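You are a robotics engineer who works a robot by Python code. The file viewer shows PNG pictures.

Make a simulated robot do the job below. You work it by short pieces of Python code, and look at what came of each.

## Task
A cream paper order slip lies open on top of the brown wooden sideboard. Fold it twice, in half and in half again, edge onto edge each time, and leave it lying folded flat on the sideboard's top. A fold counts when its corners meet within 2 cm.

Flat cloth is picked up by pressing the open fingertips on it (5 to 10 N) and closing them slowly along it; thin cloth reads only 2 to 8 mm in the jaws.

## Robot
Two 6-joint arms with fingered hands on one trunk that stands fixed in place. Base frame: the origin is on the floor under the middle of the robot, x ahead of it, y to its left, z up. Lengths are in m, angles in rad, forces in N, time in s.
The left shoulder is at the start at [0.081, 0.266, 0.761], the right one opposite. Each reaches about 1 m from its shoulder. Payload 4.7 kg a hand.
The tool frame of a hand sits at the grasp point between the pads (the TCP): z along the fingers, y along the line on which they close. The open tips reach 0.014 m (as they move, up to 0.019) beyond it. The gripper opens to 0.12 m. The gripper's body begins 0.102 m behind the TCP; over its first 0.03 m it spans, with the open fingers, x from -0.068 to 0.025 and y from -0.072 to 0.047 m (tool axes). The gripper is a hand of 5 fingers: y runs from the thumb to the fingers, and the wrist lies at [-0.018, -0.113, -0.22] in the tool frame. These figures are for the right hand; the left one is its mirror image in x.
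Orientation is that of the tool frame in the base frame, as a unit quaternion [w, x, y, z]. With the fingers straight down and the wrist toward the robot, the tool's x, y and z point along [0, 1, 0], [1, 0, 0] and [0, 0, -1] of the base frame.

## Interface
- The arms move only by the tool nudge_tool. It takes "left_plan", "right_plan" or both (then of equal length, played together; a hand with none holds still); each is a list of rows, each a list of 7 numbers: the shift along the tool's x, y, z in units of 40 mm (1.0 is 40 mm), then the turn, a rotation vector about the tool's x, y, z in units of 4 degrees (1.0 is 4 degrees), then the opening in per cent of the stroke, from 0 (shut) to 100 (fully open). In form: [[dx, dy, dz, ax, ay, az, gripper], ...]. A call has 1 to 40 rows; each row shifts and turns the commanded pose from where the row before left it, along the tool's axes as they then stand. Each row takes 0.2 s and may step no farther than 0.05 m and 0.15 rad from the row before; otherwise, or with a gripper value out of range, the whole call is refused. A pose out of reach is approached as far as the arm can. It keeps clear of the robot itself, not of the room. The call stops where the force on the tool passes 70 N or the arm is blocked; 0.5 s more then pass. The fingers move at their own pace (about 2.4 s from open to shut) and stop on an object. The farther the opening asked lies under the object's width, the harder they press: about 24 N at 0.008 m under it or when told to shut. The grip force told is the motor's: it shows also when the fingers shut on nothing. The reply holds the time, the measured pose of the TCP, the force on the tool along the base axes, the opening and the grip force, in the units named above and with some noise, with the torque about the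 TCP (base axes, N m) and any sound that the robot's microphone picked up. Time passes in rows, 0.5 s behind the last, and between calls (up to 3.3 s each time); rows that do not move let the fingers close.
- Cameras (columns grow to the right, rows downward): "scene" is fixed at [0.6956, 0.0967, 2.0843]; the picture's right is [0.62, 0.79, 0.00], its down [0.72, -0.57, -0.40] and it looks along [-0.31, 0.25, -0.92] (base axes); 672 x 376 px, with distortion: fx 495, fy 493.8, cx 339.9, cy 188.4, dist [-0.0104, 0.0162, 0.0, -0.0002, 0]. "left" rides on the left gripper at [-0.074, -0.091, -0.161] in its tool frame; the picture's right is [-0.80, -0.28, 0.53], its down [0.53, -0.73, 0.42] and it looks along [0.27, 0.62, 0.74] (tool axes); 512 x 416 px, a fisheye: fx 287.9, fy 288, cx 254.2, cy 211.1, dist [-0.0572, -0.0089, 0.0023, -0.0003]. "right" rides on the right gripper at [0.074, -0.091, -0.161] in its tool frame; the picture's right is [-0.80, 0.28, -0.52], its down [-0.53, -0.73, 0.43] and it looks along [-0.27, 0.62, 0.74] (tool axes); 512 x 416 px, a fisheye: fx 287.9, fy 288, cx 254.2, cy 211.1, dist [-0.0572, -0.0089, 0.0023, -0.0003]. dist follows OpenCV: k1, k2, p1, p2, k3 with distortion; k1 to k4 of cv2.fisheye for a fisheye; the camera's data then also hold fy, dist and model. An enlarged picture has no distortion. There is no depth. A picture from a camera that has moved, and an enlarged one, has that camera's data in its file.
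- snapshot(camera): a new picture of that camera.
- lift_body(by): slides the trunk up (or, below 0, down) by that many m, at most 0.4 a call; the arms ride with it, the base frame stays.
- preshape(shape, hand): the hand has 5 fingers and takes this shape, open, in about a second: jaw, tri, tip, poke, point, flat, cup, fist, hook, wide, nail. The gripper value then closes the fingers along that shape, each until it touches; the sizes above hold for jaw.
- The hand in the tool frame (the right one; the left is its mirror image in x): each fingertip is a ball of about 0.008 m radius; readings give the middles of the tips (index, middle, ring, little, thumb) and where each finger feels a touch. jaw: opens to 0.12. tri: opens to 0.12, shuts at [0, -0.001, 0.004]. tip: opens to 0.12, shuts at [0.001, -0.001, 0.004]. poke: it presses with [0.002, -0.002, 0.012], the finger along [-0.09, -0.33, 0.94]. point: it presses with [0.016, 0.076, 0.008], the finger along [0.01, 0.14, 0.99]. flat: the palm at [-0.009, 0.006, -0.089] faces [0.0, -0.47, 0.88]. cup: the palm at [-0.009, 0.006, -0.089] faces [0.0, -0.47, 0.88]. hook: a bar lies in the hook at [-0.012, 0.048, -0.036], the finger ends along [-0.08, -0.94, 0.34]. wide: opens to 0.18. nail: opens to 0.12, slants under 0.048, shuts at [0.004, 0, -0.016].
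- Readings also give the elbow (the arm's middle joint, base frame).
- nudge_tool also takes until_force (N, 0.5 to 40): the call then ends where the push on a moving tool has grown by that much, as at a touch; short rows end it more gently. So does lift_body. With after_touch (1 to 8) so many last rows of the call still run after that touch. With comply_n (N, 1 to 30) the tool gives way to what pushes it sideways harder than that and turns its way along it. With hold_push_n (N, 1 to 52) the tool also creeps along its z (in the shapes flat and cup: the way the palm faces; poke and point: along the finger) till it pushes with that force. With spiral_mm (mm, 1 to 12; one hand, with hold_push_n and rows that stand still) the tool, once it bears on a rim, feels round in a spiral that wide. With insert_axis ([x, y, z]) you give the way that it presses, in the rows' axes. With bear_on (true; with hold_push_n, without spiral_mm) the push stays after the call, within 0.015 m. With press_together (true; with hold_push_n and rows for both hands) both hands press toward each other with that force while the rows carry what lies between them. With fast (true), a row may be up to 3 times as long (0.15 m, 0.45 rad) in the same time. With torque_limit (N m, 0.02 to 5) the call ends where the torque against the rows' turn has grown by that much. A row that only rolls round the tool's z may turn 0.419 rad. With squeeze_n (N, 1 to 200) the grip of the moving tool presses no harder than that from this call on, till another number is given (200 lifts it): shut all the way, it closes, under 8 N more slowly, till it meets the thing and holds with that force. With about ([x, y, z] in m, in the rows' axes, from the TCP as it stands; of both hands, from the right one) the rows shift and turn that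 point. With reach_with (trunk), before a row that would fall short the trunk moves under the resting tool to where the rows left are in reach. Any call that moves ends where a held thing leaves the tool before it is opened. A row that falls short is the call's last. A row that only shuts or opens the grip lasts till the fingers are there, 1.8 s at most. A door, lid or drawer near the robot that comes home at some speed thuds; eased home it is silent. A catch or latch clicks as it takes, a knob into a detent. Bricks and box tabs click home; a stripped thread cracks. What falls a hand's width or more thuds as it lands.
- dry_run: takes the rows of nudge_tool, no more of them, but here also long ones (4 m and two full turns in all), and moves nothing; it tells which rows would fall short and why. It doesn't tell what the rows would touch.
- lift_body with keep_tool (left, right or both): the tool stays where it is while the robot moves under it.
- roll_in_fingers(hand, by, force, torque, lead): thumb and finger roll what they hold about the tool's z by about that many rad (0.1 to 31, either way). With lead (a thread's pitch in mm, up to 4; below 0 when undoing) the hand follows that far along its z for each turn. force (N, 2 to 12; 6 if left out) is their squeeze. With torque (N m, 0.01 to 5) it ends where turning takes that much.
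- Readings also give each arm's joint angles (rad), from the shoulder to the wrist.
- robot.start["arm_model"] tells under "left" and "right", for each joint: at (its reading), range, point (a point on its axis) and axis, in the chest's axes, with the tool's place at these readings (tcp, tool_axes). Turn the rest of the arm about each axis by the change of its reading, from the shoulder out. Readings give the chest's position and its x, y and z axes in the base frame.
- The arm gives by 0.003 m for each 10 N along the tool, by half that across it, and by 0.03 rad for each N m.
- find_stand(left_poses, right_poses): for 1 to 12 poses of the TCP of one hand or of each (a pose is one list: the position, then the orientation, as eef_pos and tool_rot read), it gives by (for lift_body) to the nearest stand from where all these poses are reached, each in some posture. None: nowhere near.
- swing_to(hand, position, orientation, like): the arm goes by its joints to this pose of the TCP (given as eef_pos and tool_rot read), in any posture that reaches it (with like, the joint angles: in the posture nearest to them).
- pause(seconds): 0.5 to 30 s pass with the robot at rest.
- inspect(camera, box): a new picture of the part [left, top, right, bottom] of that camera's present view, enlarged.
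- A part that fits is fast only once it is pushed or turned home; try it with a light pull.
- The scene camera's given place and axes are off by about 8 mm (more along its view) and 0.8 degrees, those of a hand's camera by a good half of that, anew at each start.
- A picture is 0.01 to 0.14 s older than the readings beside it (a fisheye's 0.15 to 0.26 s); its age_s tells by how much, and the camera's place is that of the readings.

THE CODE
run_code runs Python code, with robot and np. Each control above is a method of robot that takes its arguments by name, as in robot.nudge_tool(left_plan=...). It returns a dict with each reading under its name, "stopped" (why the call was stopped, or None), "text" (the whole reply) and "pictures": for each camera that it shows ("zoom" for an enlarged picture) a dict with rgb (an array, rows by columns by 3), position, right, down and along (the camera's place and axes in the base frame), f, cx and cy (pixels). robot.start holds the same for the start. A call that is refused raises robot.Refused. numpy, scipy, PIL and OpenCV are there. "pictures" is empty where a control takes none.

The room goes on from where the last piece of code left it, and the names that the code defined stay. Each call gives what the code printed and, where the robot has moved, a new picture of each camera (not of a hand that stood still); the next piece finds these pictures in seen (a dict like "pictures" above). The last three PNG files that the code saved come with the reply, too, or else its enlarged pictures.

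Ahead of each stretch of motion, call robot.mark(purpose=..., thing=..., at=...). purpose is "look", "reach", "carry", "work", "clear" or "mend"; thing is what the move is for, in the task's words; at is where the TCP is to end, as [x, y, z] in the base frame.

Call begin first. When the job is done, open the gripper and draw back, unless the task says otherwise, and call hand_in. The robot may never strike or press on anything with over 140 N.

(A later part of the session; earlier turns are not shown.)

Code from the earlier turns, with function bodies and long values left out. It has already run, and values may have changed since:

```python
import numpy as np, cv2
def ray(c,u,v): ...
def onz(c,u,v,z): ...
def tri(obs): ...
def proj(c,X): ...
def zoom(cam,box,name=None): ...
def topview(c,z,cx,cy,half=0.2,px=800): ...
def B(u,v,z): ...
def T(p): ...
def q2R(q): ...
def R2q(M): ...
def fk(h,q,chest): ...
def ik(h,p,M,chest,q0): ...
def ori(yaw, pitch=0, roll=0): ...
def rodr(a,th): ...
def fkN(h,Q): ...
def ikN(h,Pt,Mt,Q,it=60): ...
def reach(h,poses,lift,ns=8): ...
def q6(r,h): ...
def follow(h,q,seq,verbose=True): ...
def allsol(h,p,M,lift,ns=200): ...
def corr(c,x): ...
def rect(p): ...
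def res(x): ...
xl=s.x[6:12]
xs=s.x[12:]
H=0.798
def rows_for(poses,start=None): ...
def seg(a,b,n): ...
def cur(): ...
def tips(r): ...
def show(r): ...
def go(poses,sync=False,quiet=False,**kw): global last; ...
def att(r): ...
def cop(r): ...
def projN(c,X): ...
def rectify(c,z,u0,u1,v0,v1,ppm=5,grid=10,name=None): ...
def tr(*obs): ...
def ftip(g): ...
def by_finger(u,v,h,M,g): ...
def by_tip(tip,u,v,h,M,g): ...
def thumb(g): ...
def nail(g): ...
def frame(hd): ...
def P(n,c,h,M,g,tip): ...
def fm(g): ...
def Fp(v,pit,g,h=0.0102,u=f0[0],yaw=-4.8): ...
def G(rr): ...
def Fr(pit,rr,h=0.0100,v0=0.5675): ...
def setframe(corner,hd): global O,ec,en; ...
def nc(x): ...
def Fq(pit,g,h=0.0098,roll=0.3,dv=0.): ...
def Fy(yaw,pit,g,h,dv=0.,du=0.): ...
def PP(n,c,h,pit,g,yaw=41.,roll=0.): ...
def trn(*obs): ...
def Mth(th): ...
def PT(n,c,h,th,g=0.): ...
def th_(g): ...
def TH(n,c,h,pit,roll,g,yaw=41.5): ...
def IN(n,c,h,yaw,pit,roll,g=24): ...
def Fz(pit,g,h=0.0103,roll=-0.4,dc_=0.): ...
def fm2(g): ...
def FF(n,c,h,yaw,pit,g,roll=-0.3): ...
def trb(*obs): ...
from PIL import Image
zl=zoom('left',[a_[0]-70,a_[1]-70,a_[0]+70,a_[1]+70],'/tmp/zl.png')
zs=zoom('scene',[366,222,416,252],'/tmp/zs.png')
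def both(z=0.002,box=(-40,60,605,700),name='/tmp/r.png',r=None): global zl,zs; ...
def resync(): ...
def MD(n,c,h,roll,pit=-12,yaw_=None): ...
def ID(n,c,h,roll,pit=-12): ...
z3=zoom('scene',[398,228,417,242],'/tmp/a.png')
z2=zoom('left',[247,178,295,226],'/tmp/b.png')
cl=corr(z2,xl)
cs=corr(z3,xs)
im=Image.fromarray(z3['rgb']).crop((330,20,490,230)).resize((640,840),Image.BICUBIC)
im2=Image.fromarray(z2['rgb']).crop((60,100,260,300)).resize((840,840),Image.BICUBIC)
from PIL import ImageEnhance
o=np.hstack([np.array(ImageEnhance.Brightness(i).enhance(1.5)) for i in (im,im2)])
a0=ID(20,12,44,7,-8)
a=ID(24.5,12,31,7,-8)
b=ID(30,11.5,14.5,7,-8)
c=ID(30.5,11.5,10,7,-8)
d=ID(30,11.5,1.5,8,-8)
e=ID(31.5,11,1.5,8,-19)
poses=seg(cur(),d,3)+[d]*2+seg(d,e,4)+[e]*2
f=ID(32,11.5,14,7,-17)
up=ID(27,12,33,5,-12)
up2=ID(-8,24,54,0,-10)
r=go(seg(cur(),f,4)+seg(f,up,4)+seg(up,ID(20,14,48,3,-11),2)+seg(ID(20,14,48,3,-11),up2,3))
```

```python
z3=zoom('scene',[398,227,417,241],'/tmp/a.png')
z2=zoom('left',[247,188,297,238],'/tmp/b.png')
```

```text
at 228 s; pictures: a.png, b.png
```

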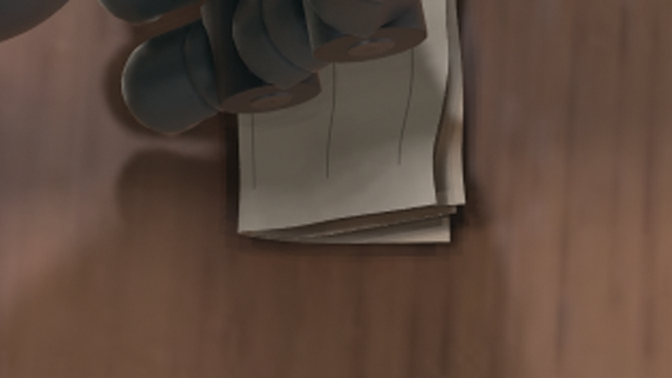

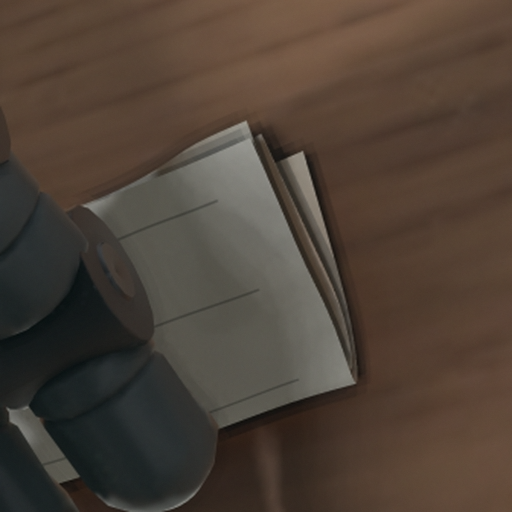

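```python
cl=corr(z2,xl); cs=corr(z3,xs)
O=np.array([0.0132,0.6773]); en,ec=frame(-4)
for nm,pa,pb in [('crease',(356,383),(239,234)),('L1',(303,151),(450,242)),('L2',(262,134),(457,213)),('L3',(246,121),(465,205)),('L4',(251,138),(437,205)),('l1',(298,380),(254,189)),('l2',(259,290),(328,178)),('l3',(217,200),(400,164))]:
    x,e_=trb((cl,*pa),(cs,*pb)); print(nm,x,e_,nc(x/1000))
```

```text
crease [ 12.4 677.9  -0.8] 0.2 [0.7 0.8]
L1 [ 10.  713.8  -0.1] 0.4 [36.6  0.6]
L2 [  8.  713.5   9.8] 0.4 [36.5  2.7]
L3 [  7.5 714.3  13.6] 0.2 [37.3  3.1]
L4 [  9.8 709.   18.8] 0.3 [31.9  1.2]
l1 [  4.7 679.8   1. ] 0.3 [3.1 8.3]
l2 [  3.6 691.5   8.1] 0.3 [14.8  8.6]
l3 [  2.6 702.6  16.5] 0.4 [26.   8.8]
at 228 s; pictures: none, as the robot has not moved
```

View /tmp/r0.png

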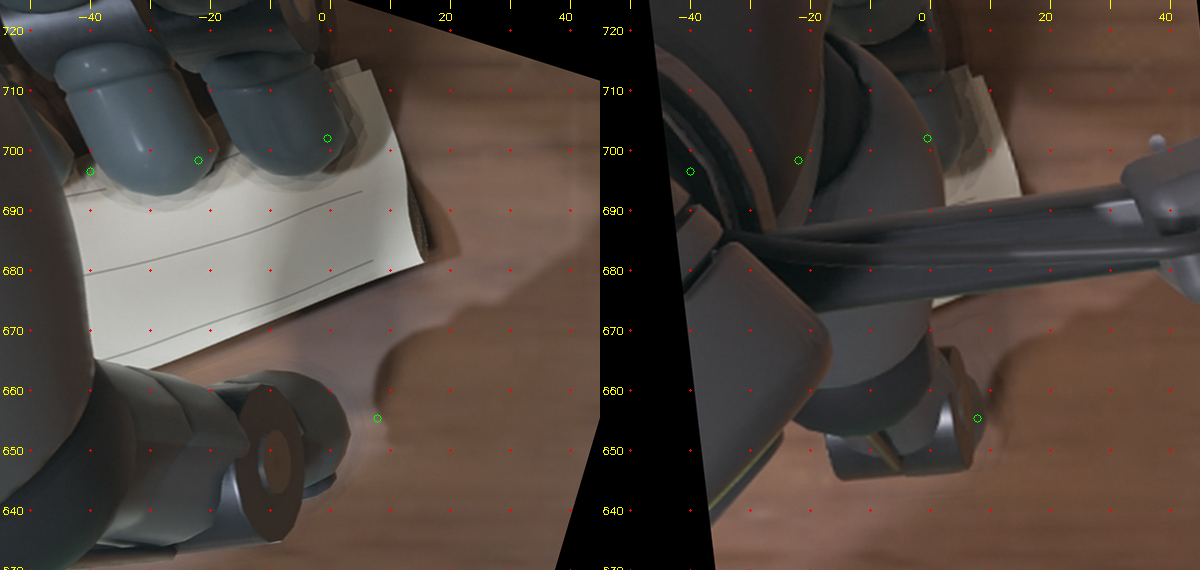

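```python
resync()
O=np.array([0.013,0.6773]); en,ec=frame(-4.2); yaw=-4.2
def IG(n,c,h,roll,pit,g): return P(n/1000,c/1000,h/1000,ori(yaw,pit,roll),float(g),np.array([-0.007,0.0006*g+0.008,0.0047]))
a0=IG(17,9,37,0,0,4.5)
poses=seg(cur(),a0,5)+[a0]
print(robot.dry_run(left_plan=rows_for(poses+[IG(22,9,12,0,0,4.5)]))['text'])
robot.mark(purpose='work',thing='order slip (squeeze the second crease)',at=[float(x) for x in IG(22,9,12,0,0,4.5)[0]])
r=go(poses)
print([nc(t) for t in tips(r)])
both(box=(-55,45,630,725))
```

```text
every row is in reach
left fingertips at the last pose, as now bent (base frame): [[0.507, 0.504, 0.809], [0.491, 0.516, 0.809], [0.477, 0.53, 0.813], [0.465, 0.543, 0.828], [0.466, 0.467, 0.811]]
stopped None | tcp [-0.0015  0.6816  0.8396] F [-0.4243  0.2828 -0.5   ] tq [-0.0071 -0.0071  0.01  ] gap 0.0086 grip 5.4
 tips(u,v,z-H) mm [[4.8, 689.7, 37.1], [-14.7, 691.7, 37.2], [-35.9, 690.7, 40.5], [-51.6, 692.3, 55.5], [0.1, 674.4, 38.8]]
 left_fingertips: [[-0.0068, 0.0077, 0.0044], [0.0125, 0.011, 0.0044], [0.0337, 0.0114, 0.0012], [0.0494, 0.0139, -0.0137], [-0.0011, -0.0073, 0.0028]]
 left_joint angles: [-0.056, 0.452, 0.0, 2.033, -0.065, -1.573, 0.942]
 left joints allow a turn about the tool's z of: [2.967, -0.698]
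[array([13. ,  7.3]), array([16.4, 26.6]), array([17. , 47.8]), array([19.6, 63.4]), array([-2. , 13.1])]
at 230 s; pictures: scene, left, zl.png, zs.png, r.png
```

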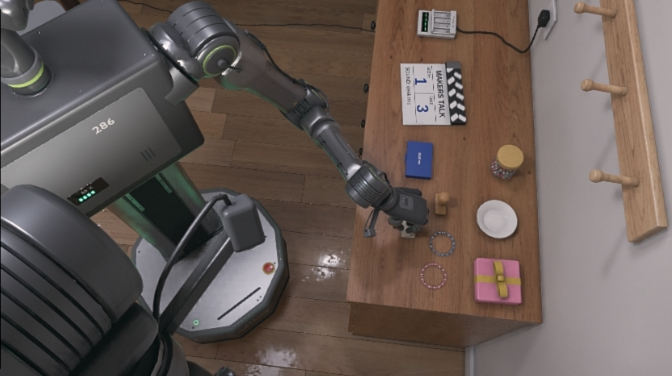

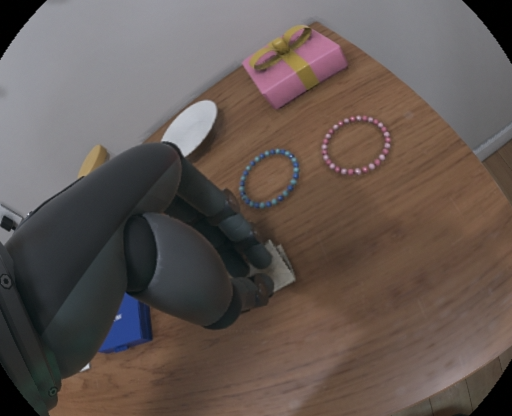

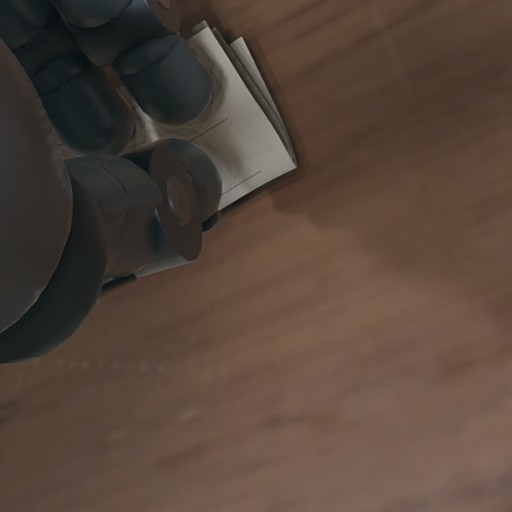

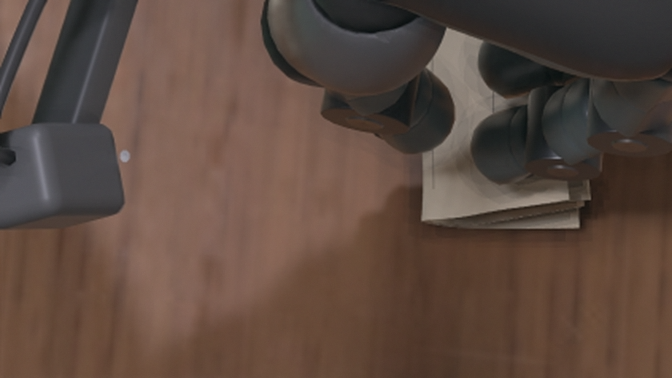

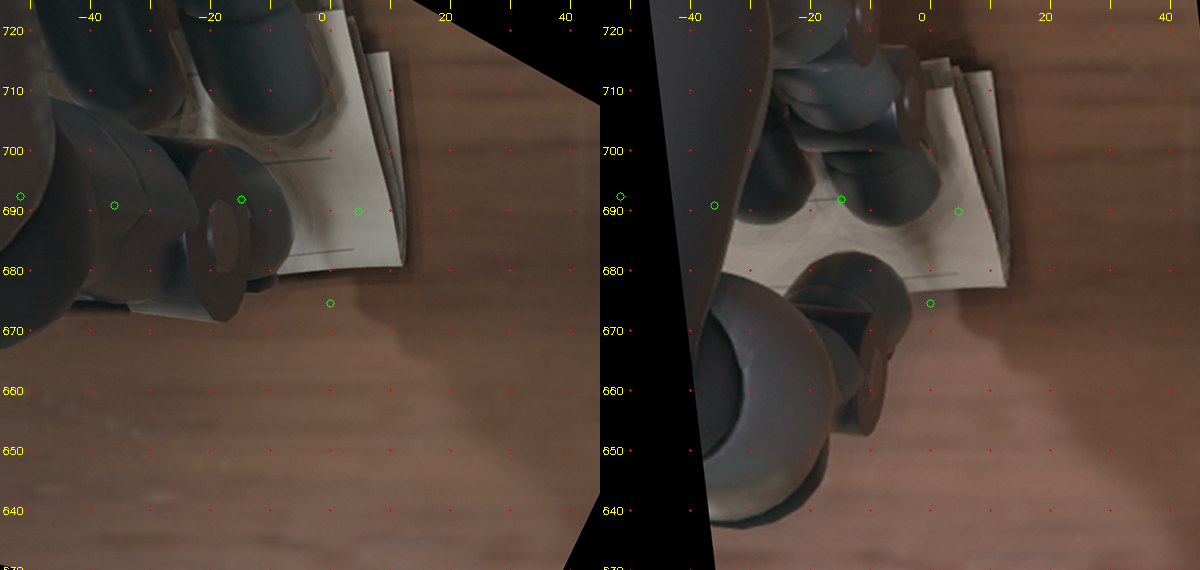

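```python
r=robot.pause(seconds=0.5); last=r; show(r); print([nc(t) for t in tips(r)])
both(box=(-55,45,630,725))
```

```text
stopped None | tcp [-0.0014  0.6815  0.8396] F [-0.2828 -0.1414  0.5   ] tq [-0.     -0.0141  0.01  ] gap 0.0061 grip 0.1
 tips(u,v,z-H) mm [[5.0, 690.2, 37.3], [-14.5, 690.9, 37.5], [-35.8, 690.7, 40.5], [-51.6, 692.2, 55.5], [-1.0, 675.7, 39.4]]
 left_mean force: [0.07, -0.34, 0.07]
 left_fingertips: [[-0.007, 0.0083, 0.0042], [0.0124, 0.0102, 0.0041], [0.0337, 0.0114, 0.0012], [0.0494, 0.0139, -0.0137], [0.0, -0.0058, 0.0022]]
 left_joint angles: [-0.056, 0.452, 0.0, 2.033, -0.065, -1.573, 0.942]
[array([13.5,  7. ]), array([15.5, 26.4]), array([16.9, 47.7]), array([19.6, 63.3]), array([-0.6, 14.1])]
at 230 s; pictures: scene, zl.png, zs.png, r.png
```

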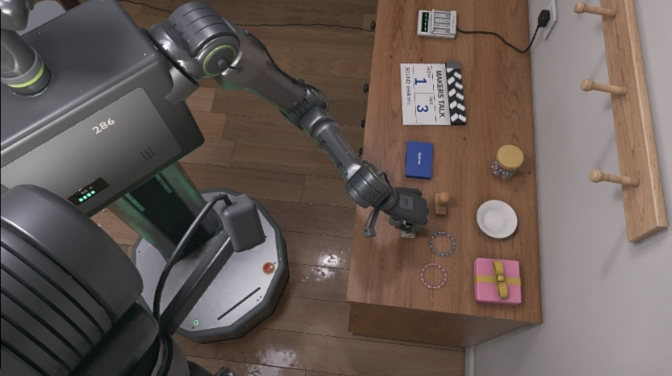

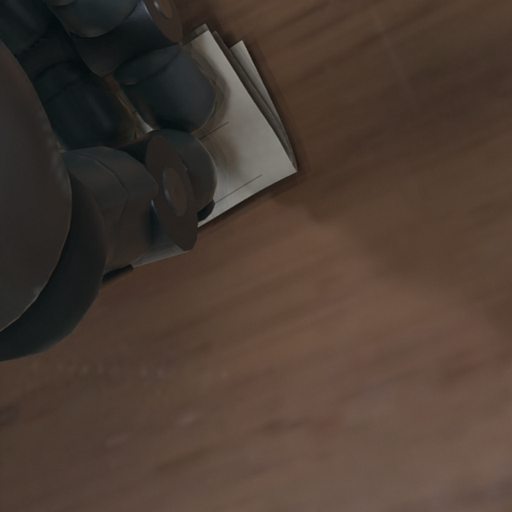

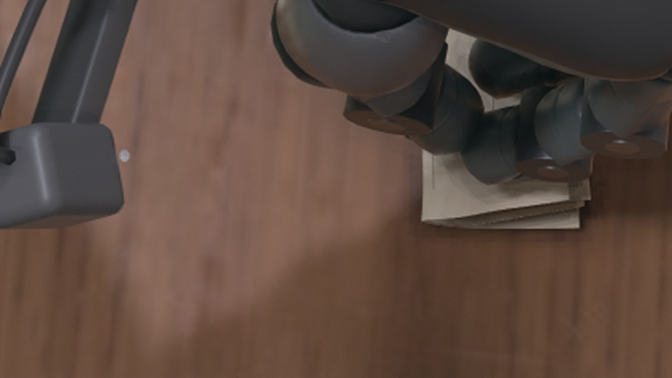

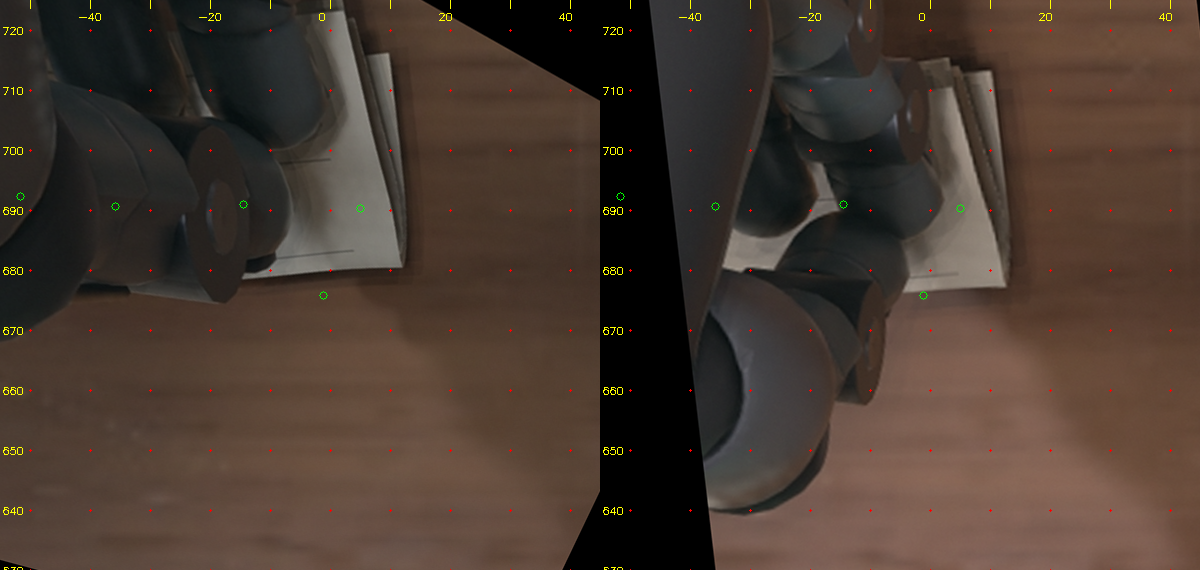

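```python
a1=IG(18.5,9,33,0,0,8.5)
r=go(seg(cur(),a1,1)+[a1]*3)
print([nc(t) for t in tips(r)])
```

```text
stopped None | tcp [-0.0015  0.682   0.8348] F [0.6364 0.2121 1.2   ] tq [-0.0283 -0.0283  0.02  ] gap 0.0097 grip 0.2
 tips(u,v,z-H) mm [[4.3, 695.1, 31.6], [-15.0, 693.2, 33.7], [-35.6, 693.0, 37.0], [-52.8, 695.5, 51.7], [0.1, 667.0, 33.1]]
 left_mean force: [-0.31, 0.04, -0.25]
 left_fingertips: [[-0.0067, 0.0127, 0.0051], [0.0127, 0.0121, 0.0031], [0.0333, 0.0132, -0.0001], [0.0504, 0.0168, -0.0147], [-0.0006, -0.0151, 0.0038]]
 left_joint angles: [-0.058, 0.445, 0.0, 2.023, -0.07, -1.56, 0.941]
 left joints allow a turn about the tool's z of: [2.967, -0.698]
[array([18.4,  7.3]), array([17.9, 26.7]), array([19.2, 47.3]), array([23. , 64.3]), array([-9.4, 13.6])]
at 231 s; pictures: scene, left
```

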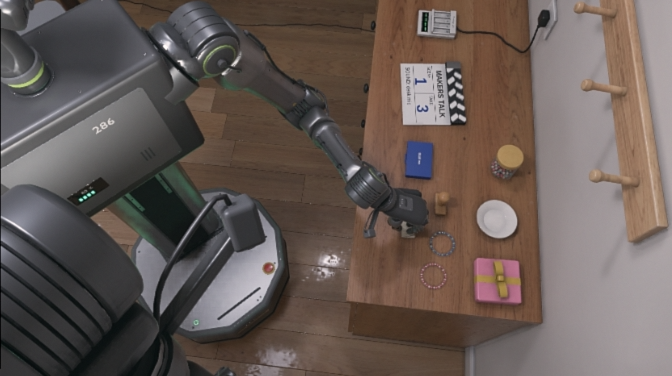

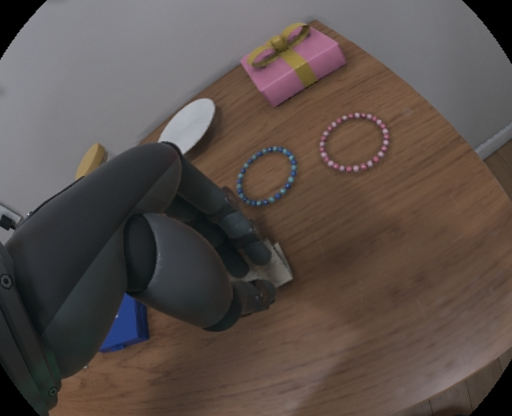

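```python
a=IG(19,9,27,0,1,8.5); b=IG(22.5,9,14.5,0,2,8.5); c=IG(22.8,9,11.3,0,2,8.5)
r=go(seg(cur(),a,1)+seg(a,b,5)+seg(b,c,2)+[c]*2,squeeze_n=4)
print([nc(t) for t in tips(r)],cop(r))
both(box=(-55,45,630,725))
```

```text
stopped None | tcp [-0.0013  0.6851  0.8152] F [-0.9192  0.2121  3.6   ] tq [-0.0424  0.     -0.01  ] gap 0.01 grip 0.1
 tips(u,v,z-H) mm [[4.5, 698.4, 12.5], [-14.8, 696.4, 14.5], [-35.5, 696.0, 17.7], [-52.7, 698.0, 32.4], [0.3, 670.2, 13.0]]
 left_mean force: [-0.21, -0.01, 3.27]
 left_fingertips: [[-0.0067, 0.0127, 0.0051], [0.0127, 0.0121, 0.0031], [0.0333, 0.0132, -0.0001], [0.0504, 0.0168, -0.0147], [-0.0006, -0.0151, 0.0038]]
 left_touch: [-, -, -, -, [-0.0038, -0.0194, 0.0141]]
 left_joint angles: [-0.077, 0.412, 0.0, 1.974, -0.127, -1.47, 0.939]
 left joints allow a turn about the tool's z of: [2.967, -0.873]
[array([21.7,  7. ]), array([21.1, 26.4]), array([22.2, 47. ]), array([25.5, 64. ]), array([-6.1, 13.2])] [ 0.0006 -0.0123]
at 234 s; pictures: scene, left, zl.png, zs.png, r.png
```

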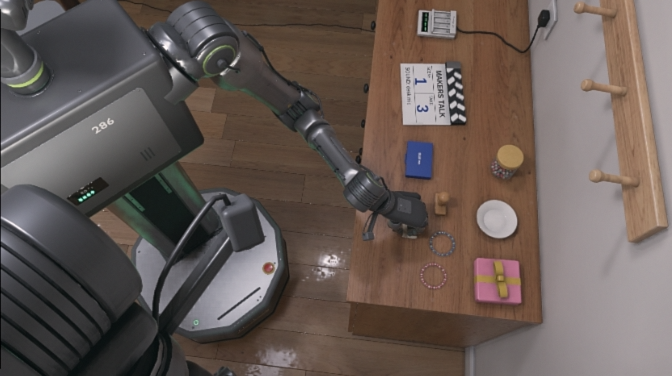

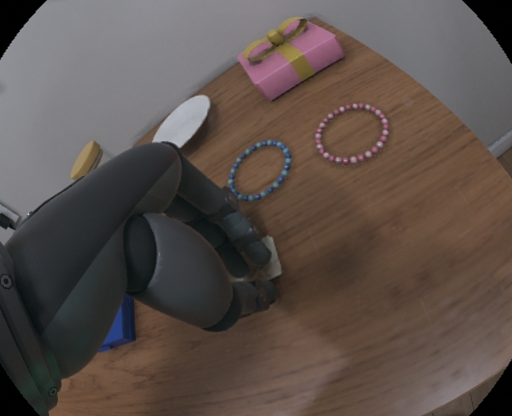

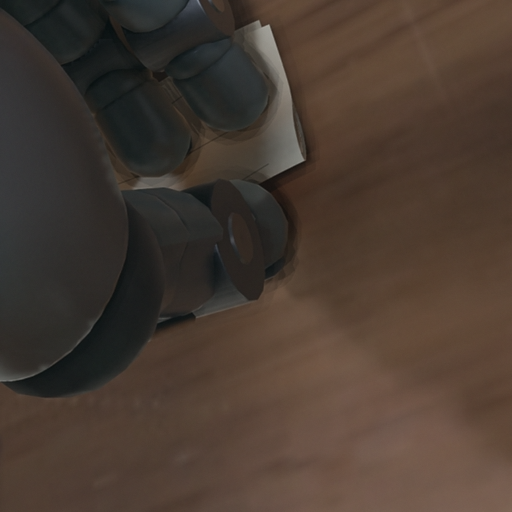

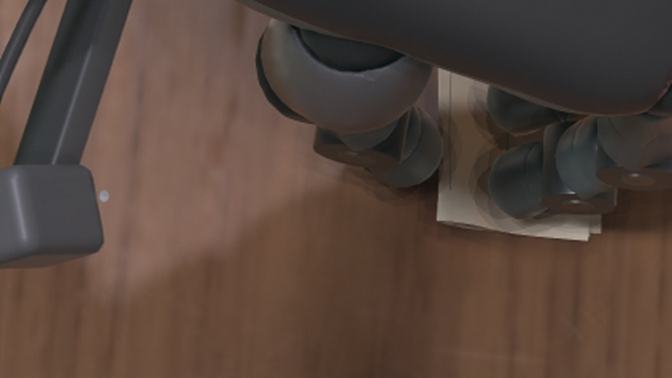

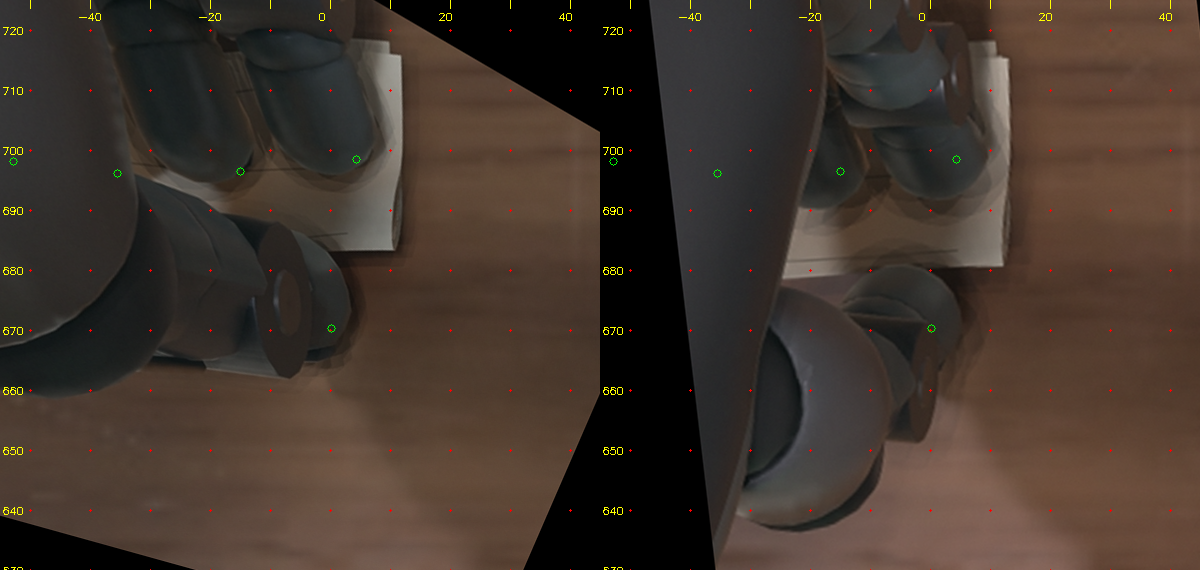

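```python
def span(r): f=np.array(r['left_fingertips']); return round((f[0,1]-f[4,1])*1000,1),round((f[1,1]-f[4,1])*1000,1)
def setg(g,n=1,**kw):
    p,M,_=cur(); return go([(p,M,float(g))]*n,quiet=True,**kw)
log=[]
r=setg(5.5,2,squeeze_n=2)
print(r['t'],span(r),r['left_finger_gap'],r['left_grasp_force'],r['left_ft_force'],r.get('left_touch'))
both(box=(-55,45,630,725),name='/tmp/r0.png')
for k in range(3):
    if span(r)[0]<20.5: break
    s0=span(r)[0]; r=setg(5.5,1)
    print(r['t'],span(r),r['left_finger_gap'],r['left_grasp_force'],r['left_ft_force'],r.get('left_touch'))
    if abs(span(r)[0]-s0)<0.4 and span(r)[0]<25.5: break
both(box=(-55,45,630,725))
if span(r)[0]<21.5:
    r=setg(9,2); print('reopened',span(r))
```

```text
234.1 (np.float64(26.5), np.float64(25.9)) 0.0106 2.3 [-0.7, -0.7, 2.7] [None, None, None, None, [-0.004, -0.0161, 0.014]]
234.6 (np.float64(26.5), np.float64(25.9)) 0.0106 1.5 [-0.4, 0.7, 3.5] [None, None, None, None, [-0.0034, -0.0161, 0.0146]]
234.9 (np.float64(26.5), np.float64(25.9)) 0.0097 1.5 [-1.8, -0.2, 4.2] [None, None, None, None, [-0.0043, -0.0152, 0.0145]]
235.2 (np.float64(26.5), np.float64(25.9)) 0.0097 2.2 [-1.0, -0.3, 4.0] [None, None, None, None, [-0.0041, -0.0162, 0.0141]]
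at 235 s; pictures: scene, zl.png, zs.png, r.png
```

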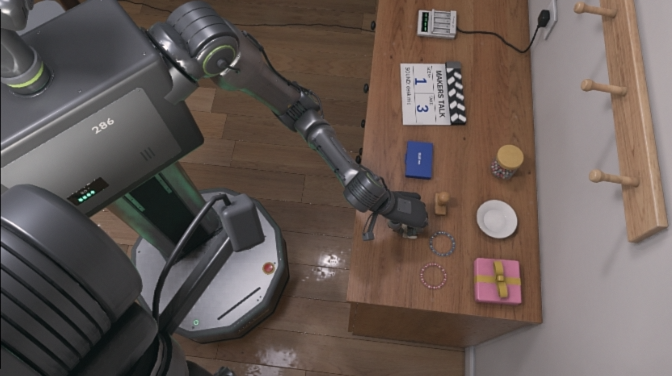

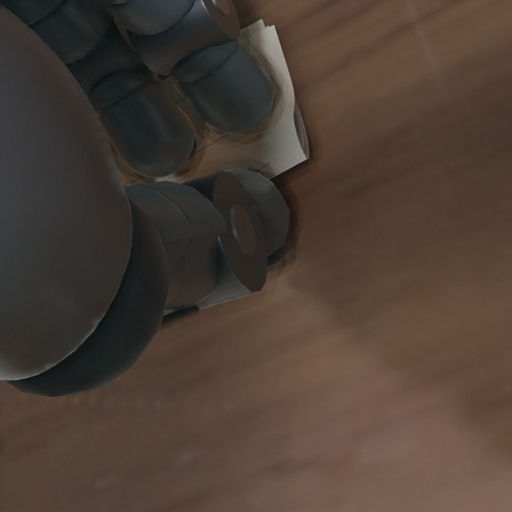

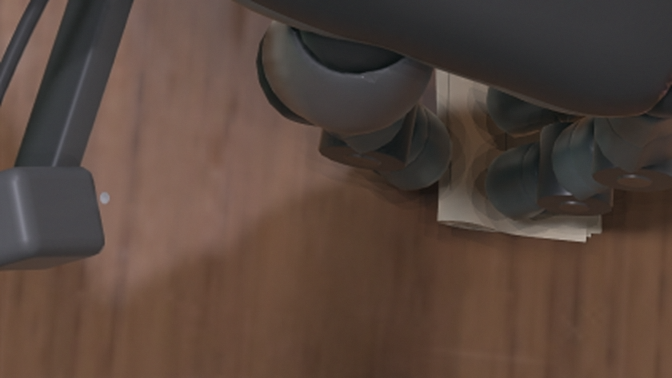

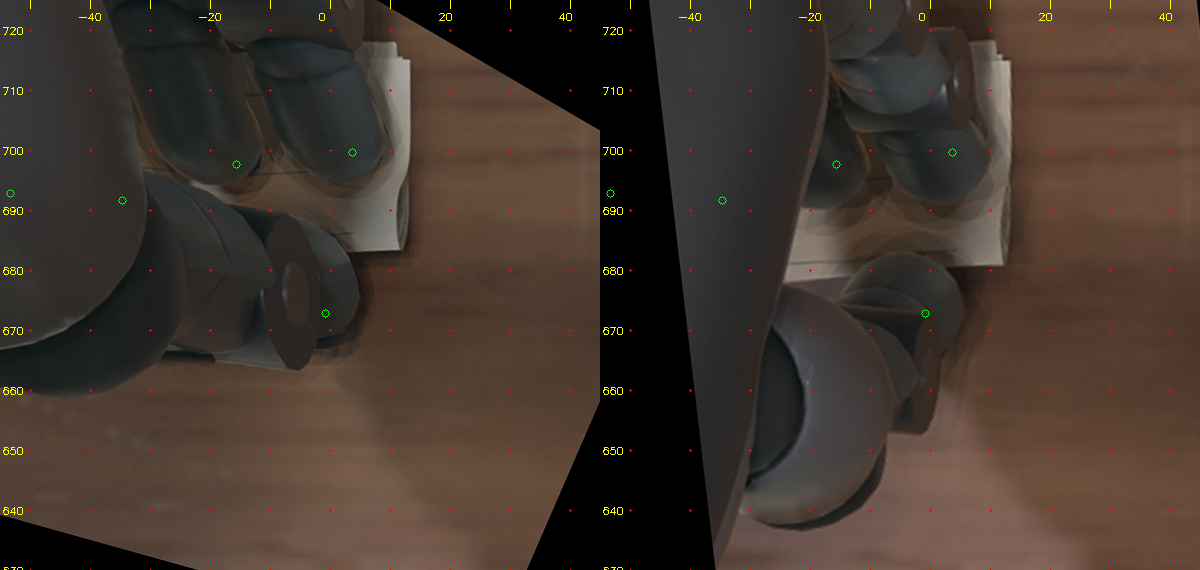

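```python
r=setg(5.5,3,squeeze_n=3.5)
print(r['t'],span(r),r['left_finger_gap'],r['left_grasp_force'],r['left_ft_force'],r.get('left_touch'))
z2=zoom('left',[255,225,300,290],'/tmp/b.png')
z3=zoom('scene',[398,228,418,241],'/tmp/a.png')
both(box=(-30,30,660,725))
z2=zoom('left',[255,225,305,290],'/tmp/b.png')
z3=zoom('scene',[398,228,418,241],'/tmp/a.png')
```

```text
236.0 (np.float64(19.3), np.float64(19.0)) 0.0079 3.6 [0.9, -0.1, 3.4] None
at 236 s; pictures: scene, r.png, b.png, a.png
```

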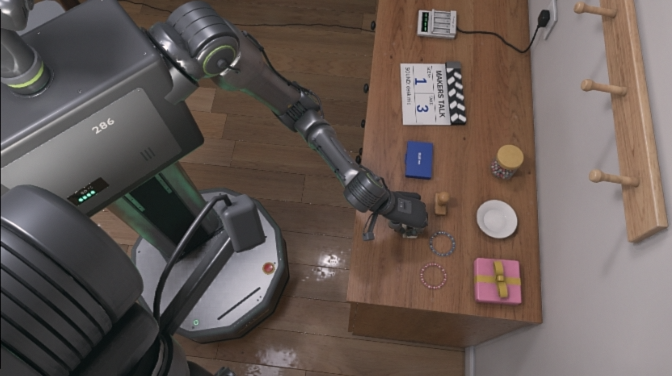

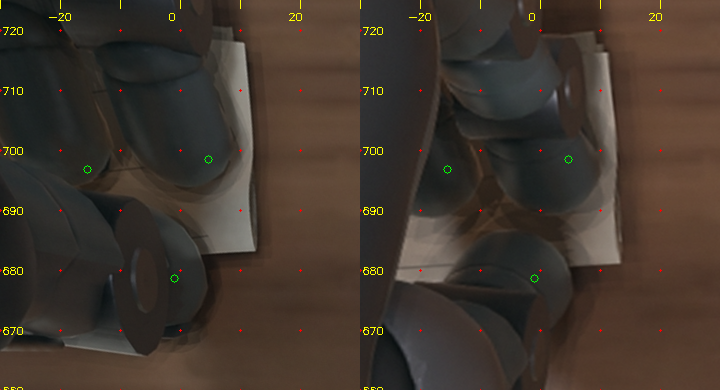

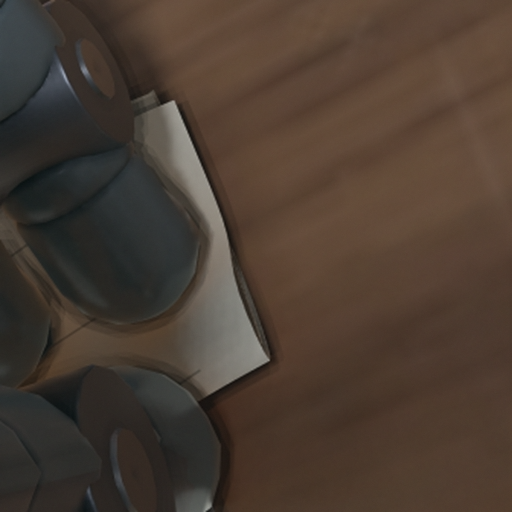

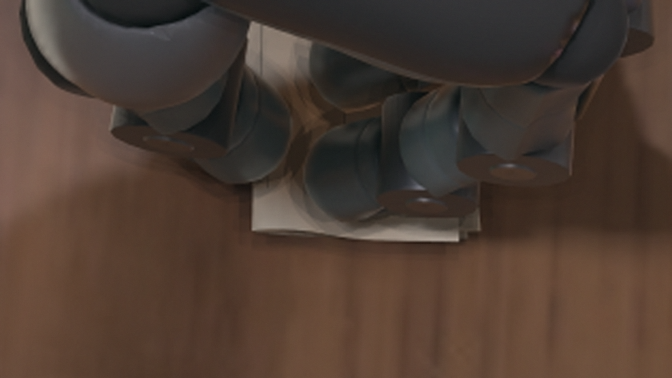

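```python
O=np.array([0.013,0.6812]); en,ec=frame(-3)
a=IG(22.8-4+2,9,14,0,1,12); 
p,M,_=cur(); a=(p+[0,0,0.002],M,12.0)
b=IG(18,12,34,0,-5,12); c=IG(20,13,40,0,-8,12)
r=go([a,a]+seg(a,b,5)+seg(b,c,2),squeeze_n=200)
print([nc(t) for t in tips(r)],span(r))
both(box=(-55,45,640,735))
for u_ in (0.0,0.05,0.1):
    q=by_tip(np.array([-0.007,0.0152,0.0047]),u_,0.5485+0.017,0.011,ori(0,24,0),12.0)
    print(u_,robot.dry_run(left_plan=rows_for(seg(cur(),q,12)))['text'][:300])
```

```text
stopped None | tcp [-0.0074  0.6855  0.8441] F [-0.7778  0.2121 -0.3   ] tq [0.     0.0141 0.02  ] gap 0.0154 grip 0.0
 tips(u,v,z-H) mm [[-1.6, 700.1, 38.8], [-21.0, 700.0, 39.9], [-41.2, 699.3, 43.6], [-59.3, 702.0, 57.3], [-6.4, 669.7, 45.3]]
 left_fingertips: [[-0.0067, 0.0151, 0.0052], [0.0126, 0.0161, 0.004], [0.0328, 0.0163, 0.0002], [0.0507, 0.0183, -0.014], [0.0001, -0.0155, 0.003]]
 left_joint angles: [-0.01, 0.552, 0.0, 1.993, 0.147, -1.651, 0.988]
 left joints allow a turn about the tool's z of: [2.793, -0.524]
[array([19.7, 13.6]), array([20.5, 32.9]), array([20.9, 53.2]), array([24.6, 71.1]), array([-10.4,  19.9])] (np.float64(30.6), np.float64(31.6))
0.0 every row is in reach
left fingertips at the last pose, as now bent (base frame): [[0.4, 0.399, 0.808], [0.387, 0.414, 0.81], [0.371, 0.427, 0.813], [0.357, 0.438, 0.827], [0.375, 0.384, 0.797]]
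0.05 left hand would fall short: row 11, 12 (row 11: the arm would meet the robot's body; short by 0.006 m and 0.017 rad; no clear posture reaches the last pose from here; it does with the tool turned by [-0.192, 0.192, 0.0] rad about the base axes; with reach_with the robot looks for a place from which 
0.1 left hand would fall short: row 10, 11, 12 (row 10: the arm would meet the robot's body; short by 0.007 m and 0.017 rad; no clear posture reaches the last pose from here; it does with the tool turned by [-0.244, 0.017, -0.07] rad about the base axes; with reach_with the robot looks for a place from
at 238 s; pictures: scene, left, zl.png, zs.png, r.png
```

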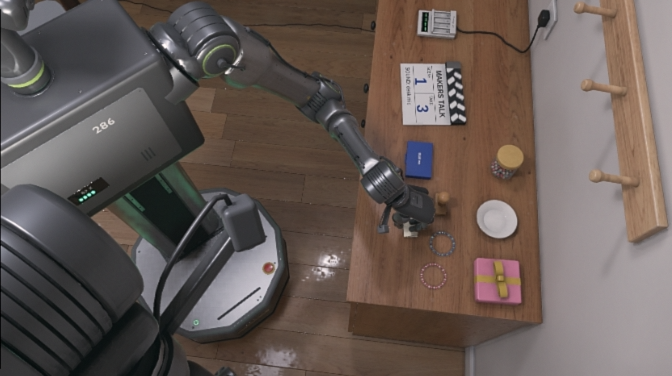

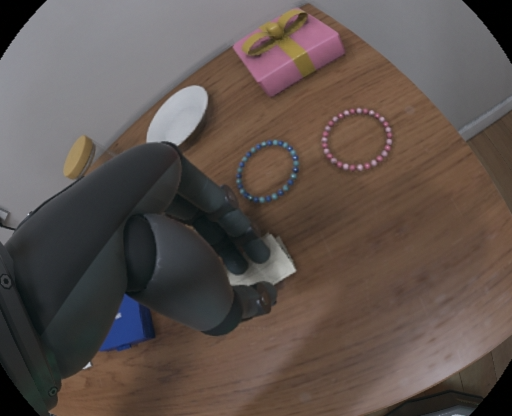

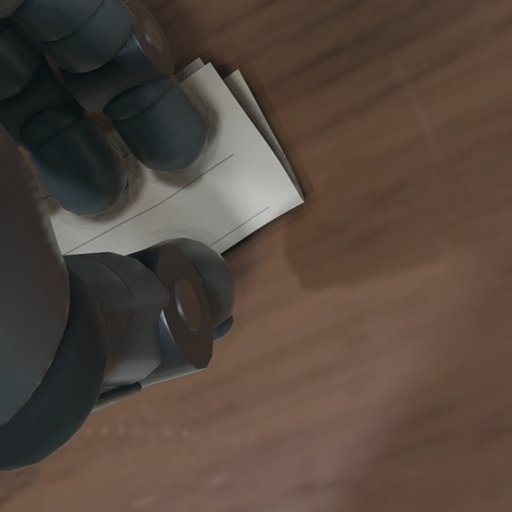

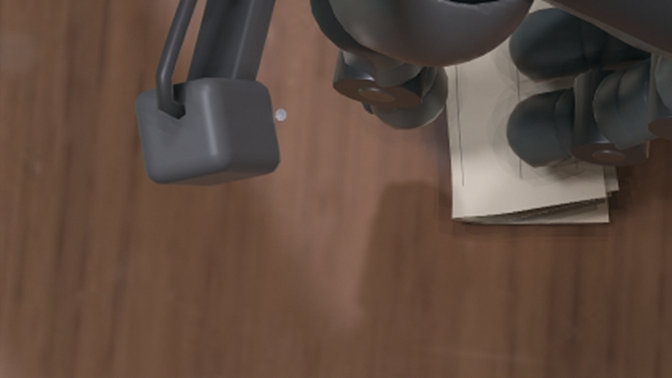

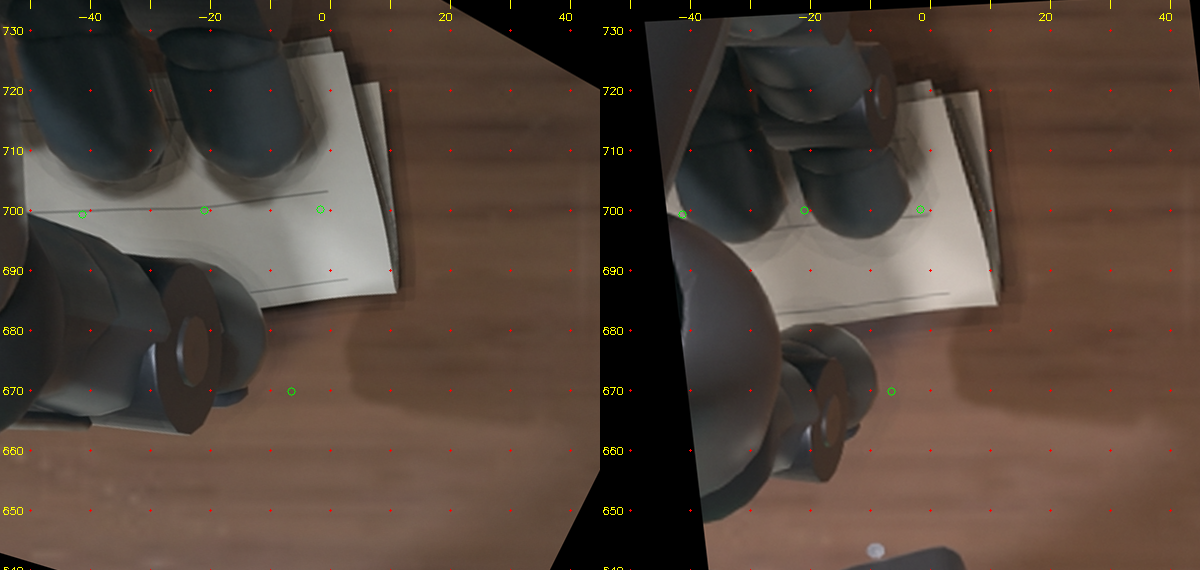

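```python
cl=corr(zl,xl); cs=corr(zs,xs)
O=np.array([0.0115,0.6843]); en,ec=frame(-4.5)
for nm,pa,pb in [('crease',(304,202),(453,218)),('L1',(239,70),(609,222)),('L3',(198,58),(619,190)),('L4',(210,62),(607,197)),('l1',(268,207),(463,185)),('l2',(233,154),(521,178))]:
    x,e_=trb((cl,*pa),(cs,*pb)); print(nm,x,e_,nc(x/1000))
z3=zoom('scene',[401,229,420,242],'/tmp/a.png')
z2=zoom('left',[255,225,305,285],'/tmp/b.png')
```

```text
crease [ 13.5 683.8  10. ] 0.2 [-0.7 -2. ]
L1 [  9.  719.7   4.9] 0.1 [35.5 -0.3]
L3 [  6.4 719.5  21.5] 0.1 [35.5  2.3]
L4 [  8.9 716.7  22.6] 0.0 [32.5  0. ]
l1 [  6.7 685.2  13.5] 0.1 [1.3 4.7]
l2 [  4.7 697.8  16.9] 0.1 [14.   5.7]
at 238 s; pictures: a.png, b.png
```

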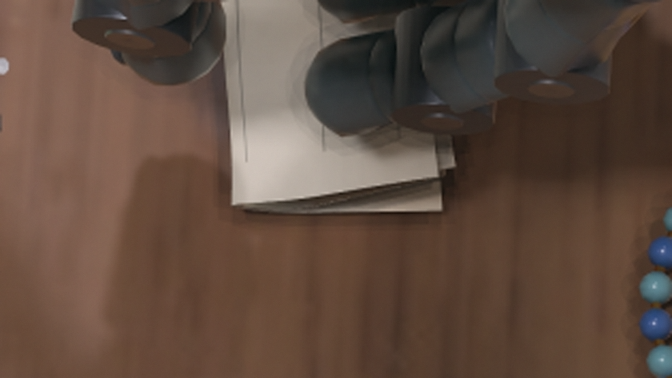

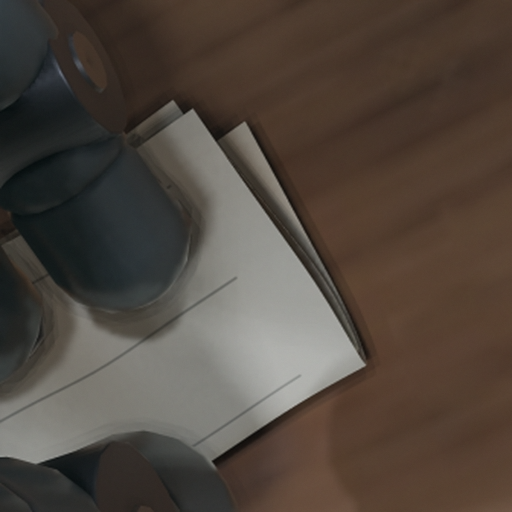

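```python
resync()
O=np.array([0.012,0.6843]); en,ec=frame(-4.5); yaw=-4.5
a=IG(25,13,28,-1,-8,12); b=IG(26,13,14,-1,-8,12); c=IG(26,13,10.6,-1,-8,12)
O=np.array([0.010,0.630]); en,ec=frame(-1); yaw=-1
d=IG(26,13,10.6,-1,-8,12)
poses=seg(cur(),a,2)+seg(a,b,4)+seg(b,c,2)+seg(c,d,6)
print(robot.dry_run(left_plan=rows_for(poses))['text'])
robot.mark(purpose='work',thing='order slip (slide it to the front edge to set the crease)',at=[float(x) for x in d[0]])
r=go(poses)
print([nc(t) for t in tips(r)],cop(r))
def both2(box,name='/tmp/r.png',z=0.002):
    global zl,zs
    pl=robot.snapshot(camera='left')['pictures']['left']; ps=robot.snapshot(camera='scene')['pictures']['scene']
    Xc=B((box[0]+box[1])/2000,(box[2]+box[3])/2000,H)
    a_=projN(corr(pl,xl),Xc[None])[0]; b_=projN(corr(ps,xs),Xc[None])[0]
    zl=zoom('left',[a_[0]-62,a_[1]-62,a_[0]+62,a_[1]+62],'/tmp/zl.png')
    zs=zoom('scene',[b_[0]-28,b_[1]-16,b_[0]+28,b_[1]+16],'/tmp/zs.png')
    ims=[rectify(corr(c_,x_),H+z,*box,6) for c_,x_ in ((zl,xl),(zs,xs))]
    for im in ims:
        for t in tips(last):
            cv2.circle(im,(int((t[0]*1000-box[0])*6),int((box[3]-t[1]*1000)*6)),4,(0,255,0),1)
    Image.fromarray(np.hstack(ims)).save(name)
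both2((-60,40,600,695))
```

```text
every row is in reach
left fingertips at the last pose, as now bent (base frame): [[0.462, 0.465, 0.809], [0.448, 0.48, 0.809], [0.434, 0.494, 0.813], [0.425, 0.511, 0.826], [0.436, 0.448, 0.815]]
stopped None | tcp [-0.0092  0.6429  0.817 ] F [-0.2121  0.6364  4.7   ] tq [ 0.1202 -0.0354  0.03  ] gap 0.0144 grip 0.0
 tips(u,v,z-H) mm [[-2.4, 658.4, 11.5], [-23.6, 657.7, 11.7], [-42.2, 658.5, 16.0], [-60.4, 662.1, 29.5], [-8.9, 625.8, 17.5]]
 left_fingertips: [[-0.0069, 0.0163, 0.0055], [0.0143, 0.0158, 0.005], [0.0328, 0.0163, 0.0002], [0.0507, 0.0183, -0.014], [0.0, -0.0167, 0.0038]]
 left_joint angles: [-0.106, 0.466, 0.0, 2.044, 0.079, -1.574, 0.925]
 left joints allow a turn about the tool's z of: [2.793, -0.698]
[array([28.6, 11.9]), array([28.2, 33.1]), array([29.4, 51.7]), array([33.3, 69.8]), array([-3.8, 19. ])] [0.0082 0.0237]
at 242 s; pictures: scene, left, zl.png, zs.png, r.png
```

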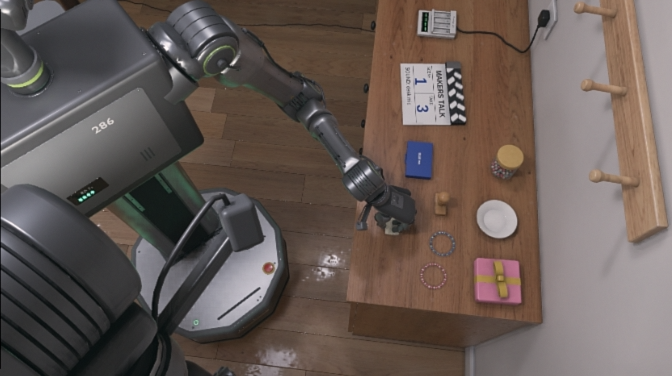

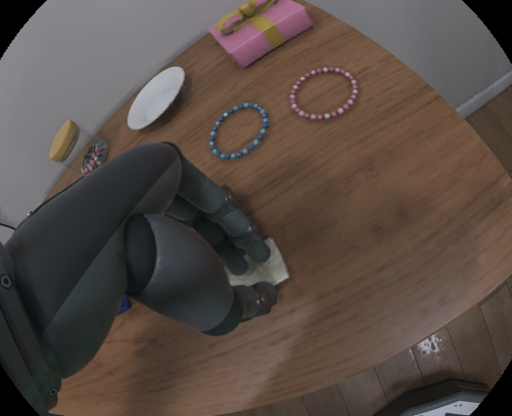

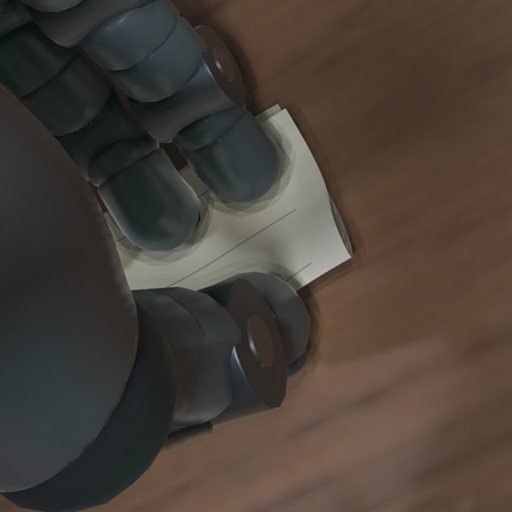

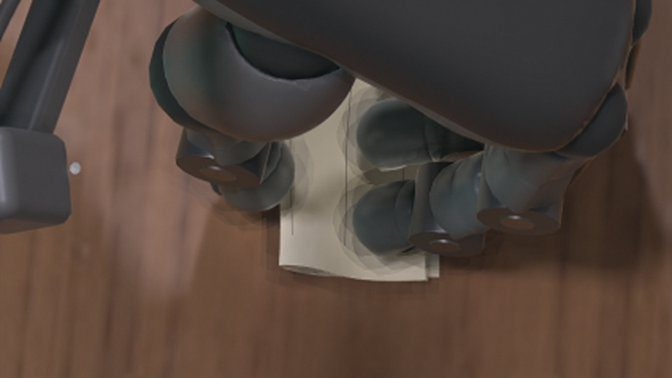

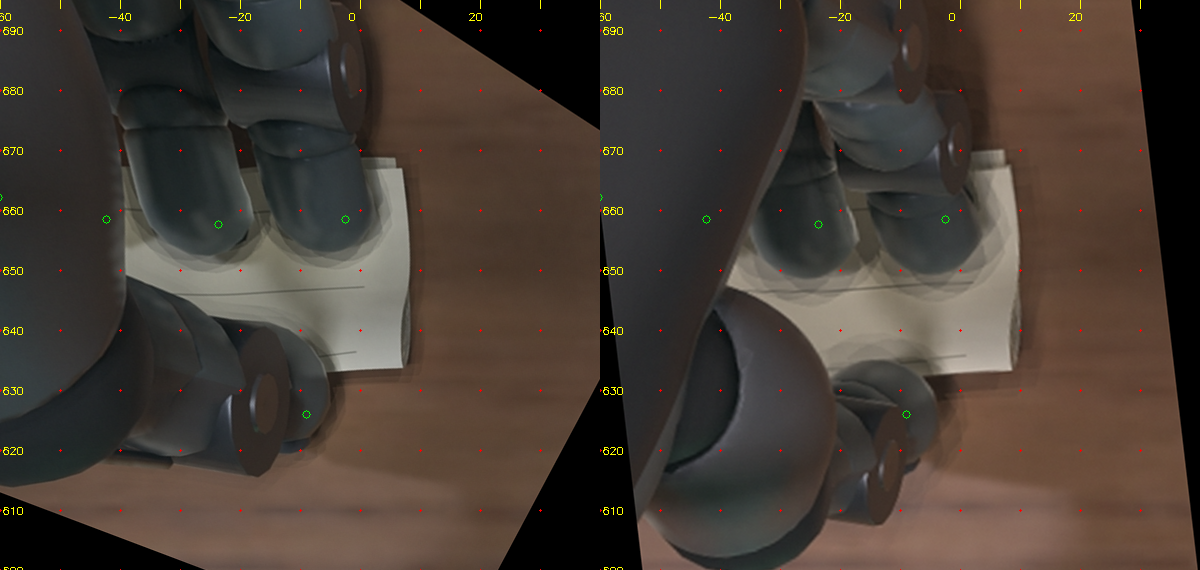

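```python
d0=cur()
O=np.array([0.004,0.630-0.0875]); en,ec=frame(0); yaw=0
d=IG(26,13,10.6,-1,-8,8)
poses=seg(d0,d,9)
print(robot.dry_run(left_plan=rows_for(poses))['text'])
robot.mark(purpose='work',thing='order slip (slide it to the front edge to set the crease)',at=[float(x) for x in d[0]])
r=go(poses+[d])
print([nc(t) for t in tips(r)],cop(r),span(r))
both2((-60,40,510,605))
```

```text
every row is in reach
left fingertips at the last pose, as now bent (base frame): [[0.399, 0.41, 0.809], [0.384, 0.425, 0.808], [0.371, 0.439, 0.813], [0.361, 0.455, 0.826], [0.371, 0.392, 0.815]]
stopped None | tcp [-0.0141  0.5574  0.8167] F [-0.6364  0.9192  4.3   ] tq [ 0.0707 -0.0424  0.01  ] gap 0.0112 grip 0.1
 tips(u,v,z-H) mm [[-6.2, 569.9, 12.0], [-25.9, 570.3, 12.6], [-47.4, 571.9, 15.7], [-64.3, 575.1, 29.2], [-14.1, 542.9, 17.5]]
 left_fingertips: [[-0.0077, 0.0133, 0.005], [0.012, 0.0136, 0.004], [0.0334, 0.0146, 0.0003], [0.05, 0.0158, -0.0139], [0.0, -0.0142, 0.0032]]
 left_joint angles: [-0.241, 0.295, 0.0, 2.22, -0.063, -1.611, 0.831]
 left joints allow a turn about the tool's z of: [2.793, -0.698]
[array([27.4, 10.2]), array([27.8, 29.9]), array([29.4, 51.4]), array([32.6, 68.3]), array([ 0.4, 18.1])] [0.0119 0.0135] (np.float64(27.5), np.float64(27.8))
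at 244 s; pictures: scene, left, zl.png, zs.png, r.png
```

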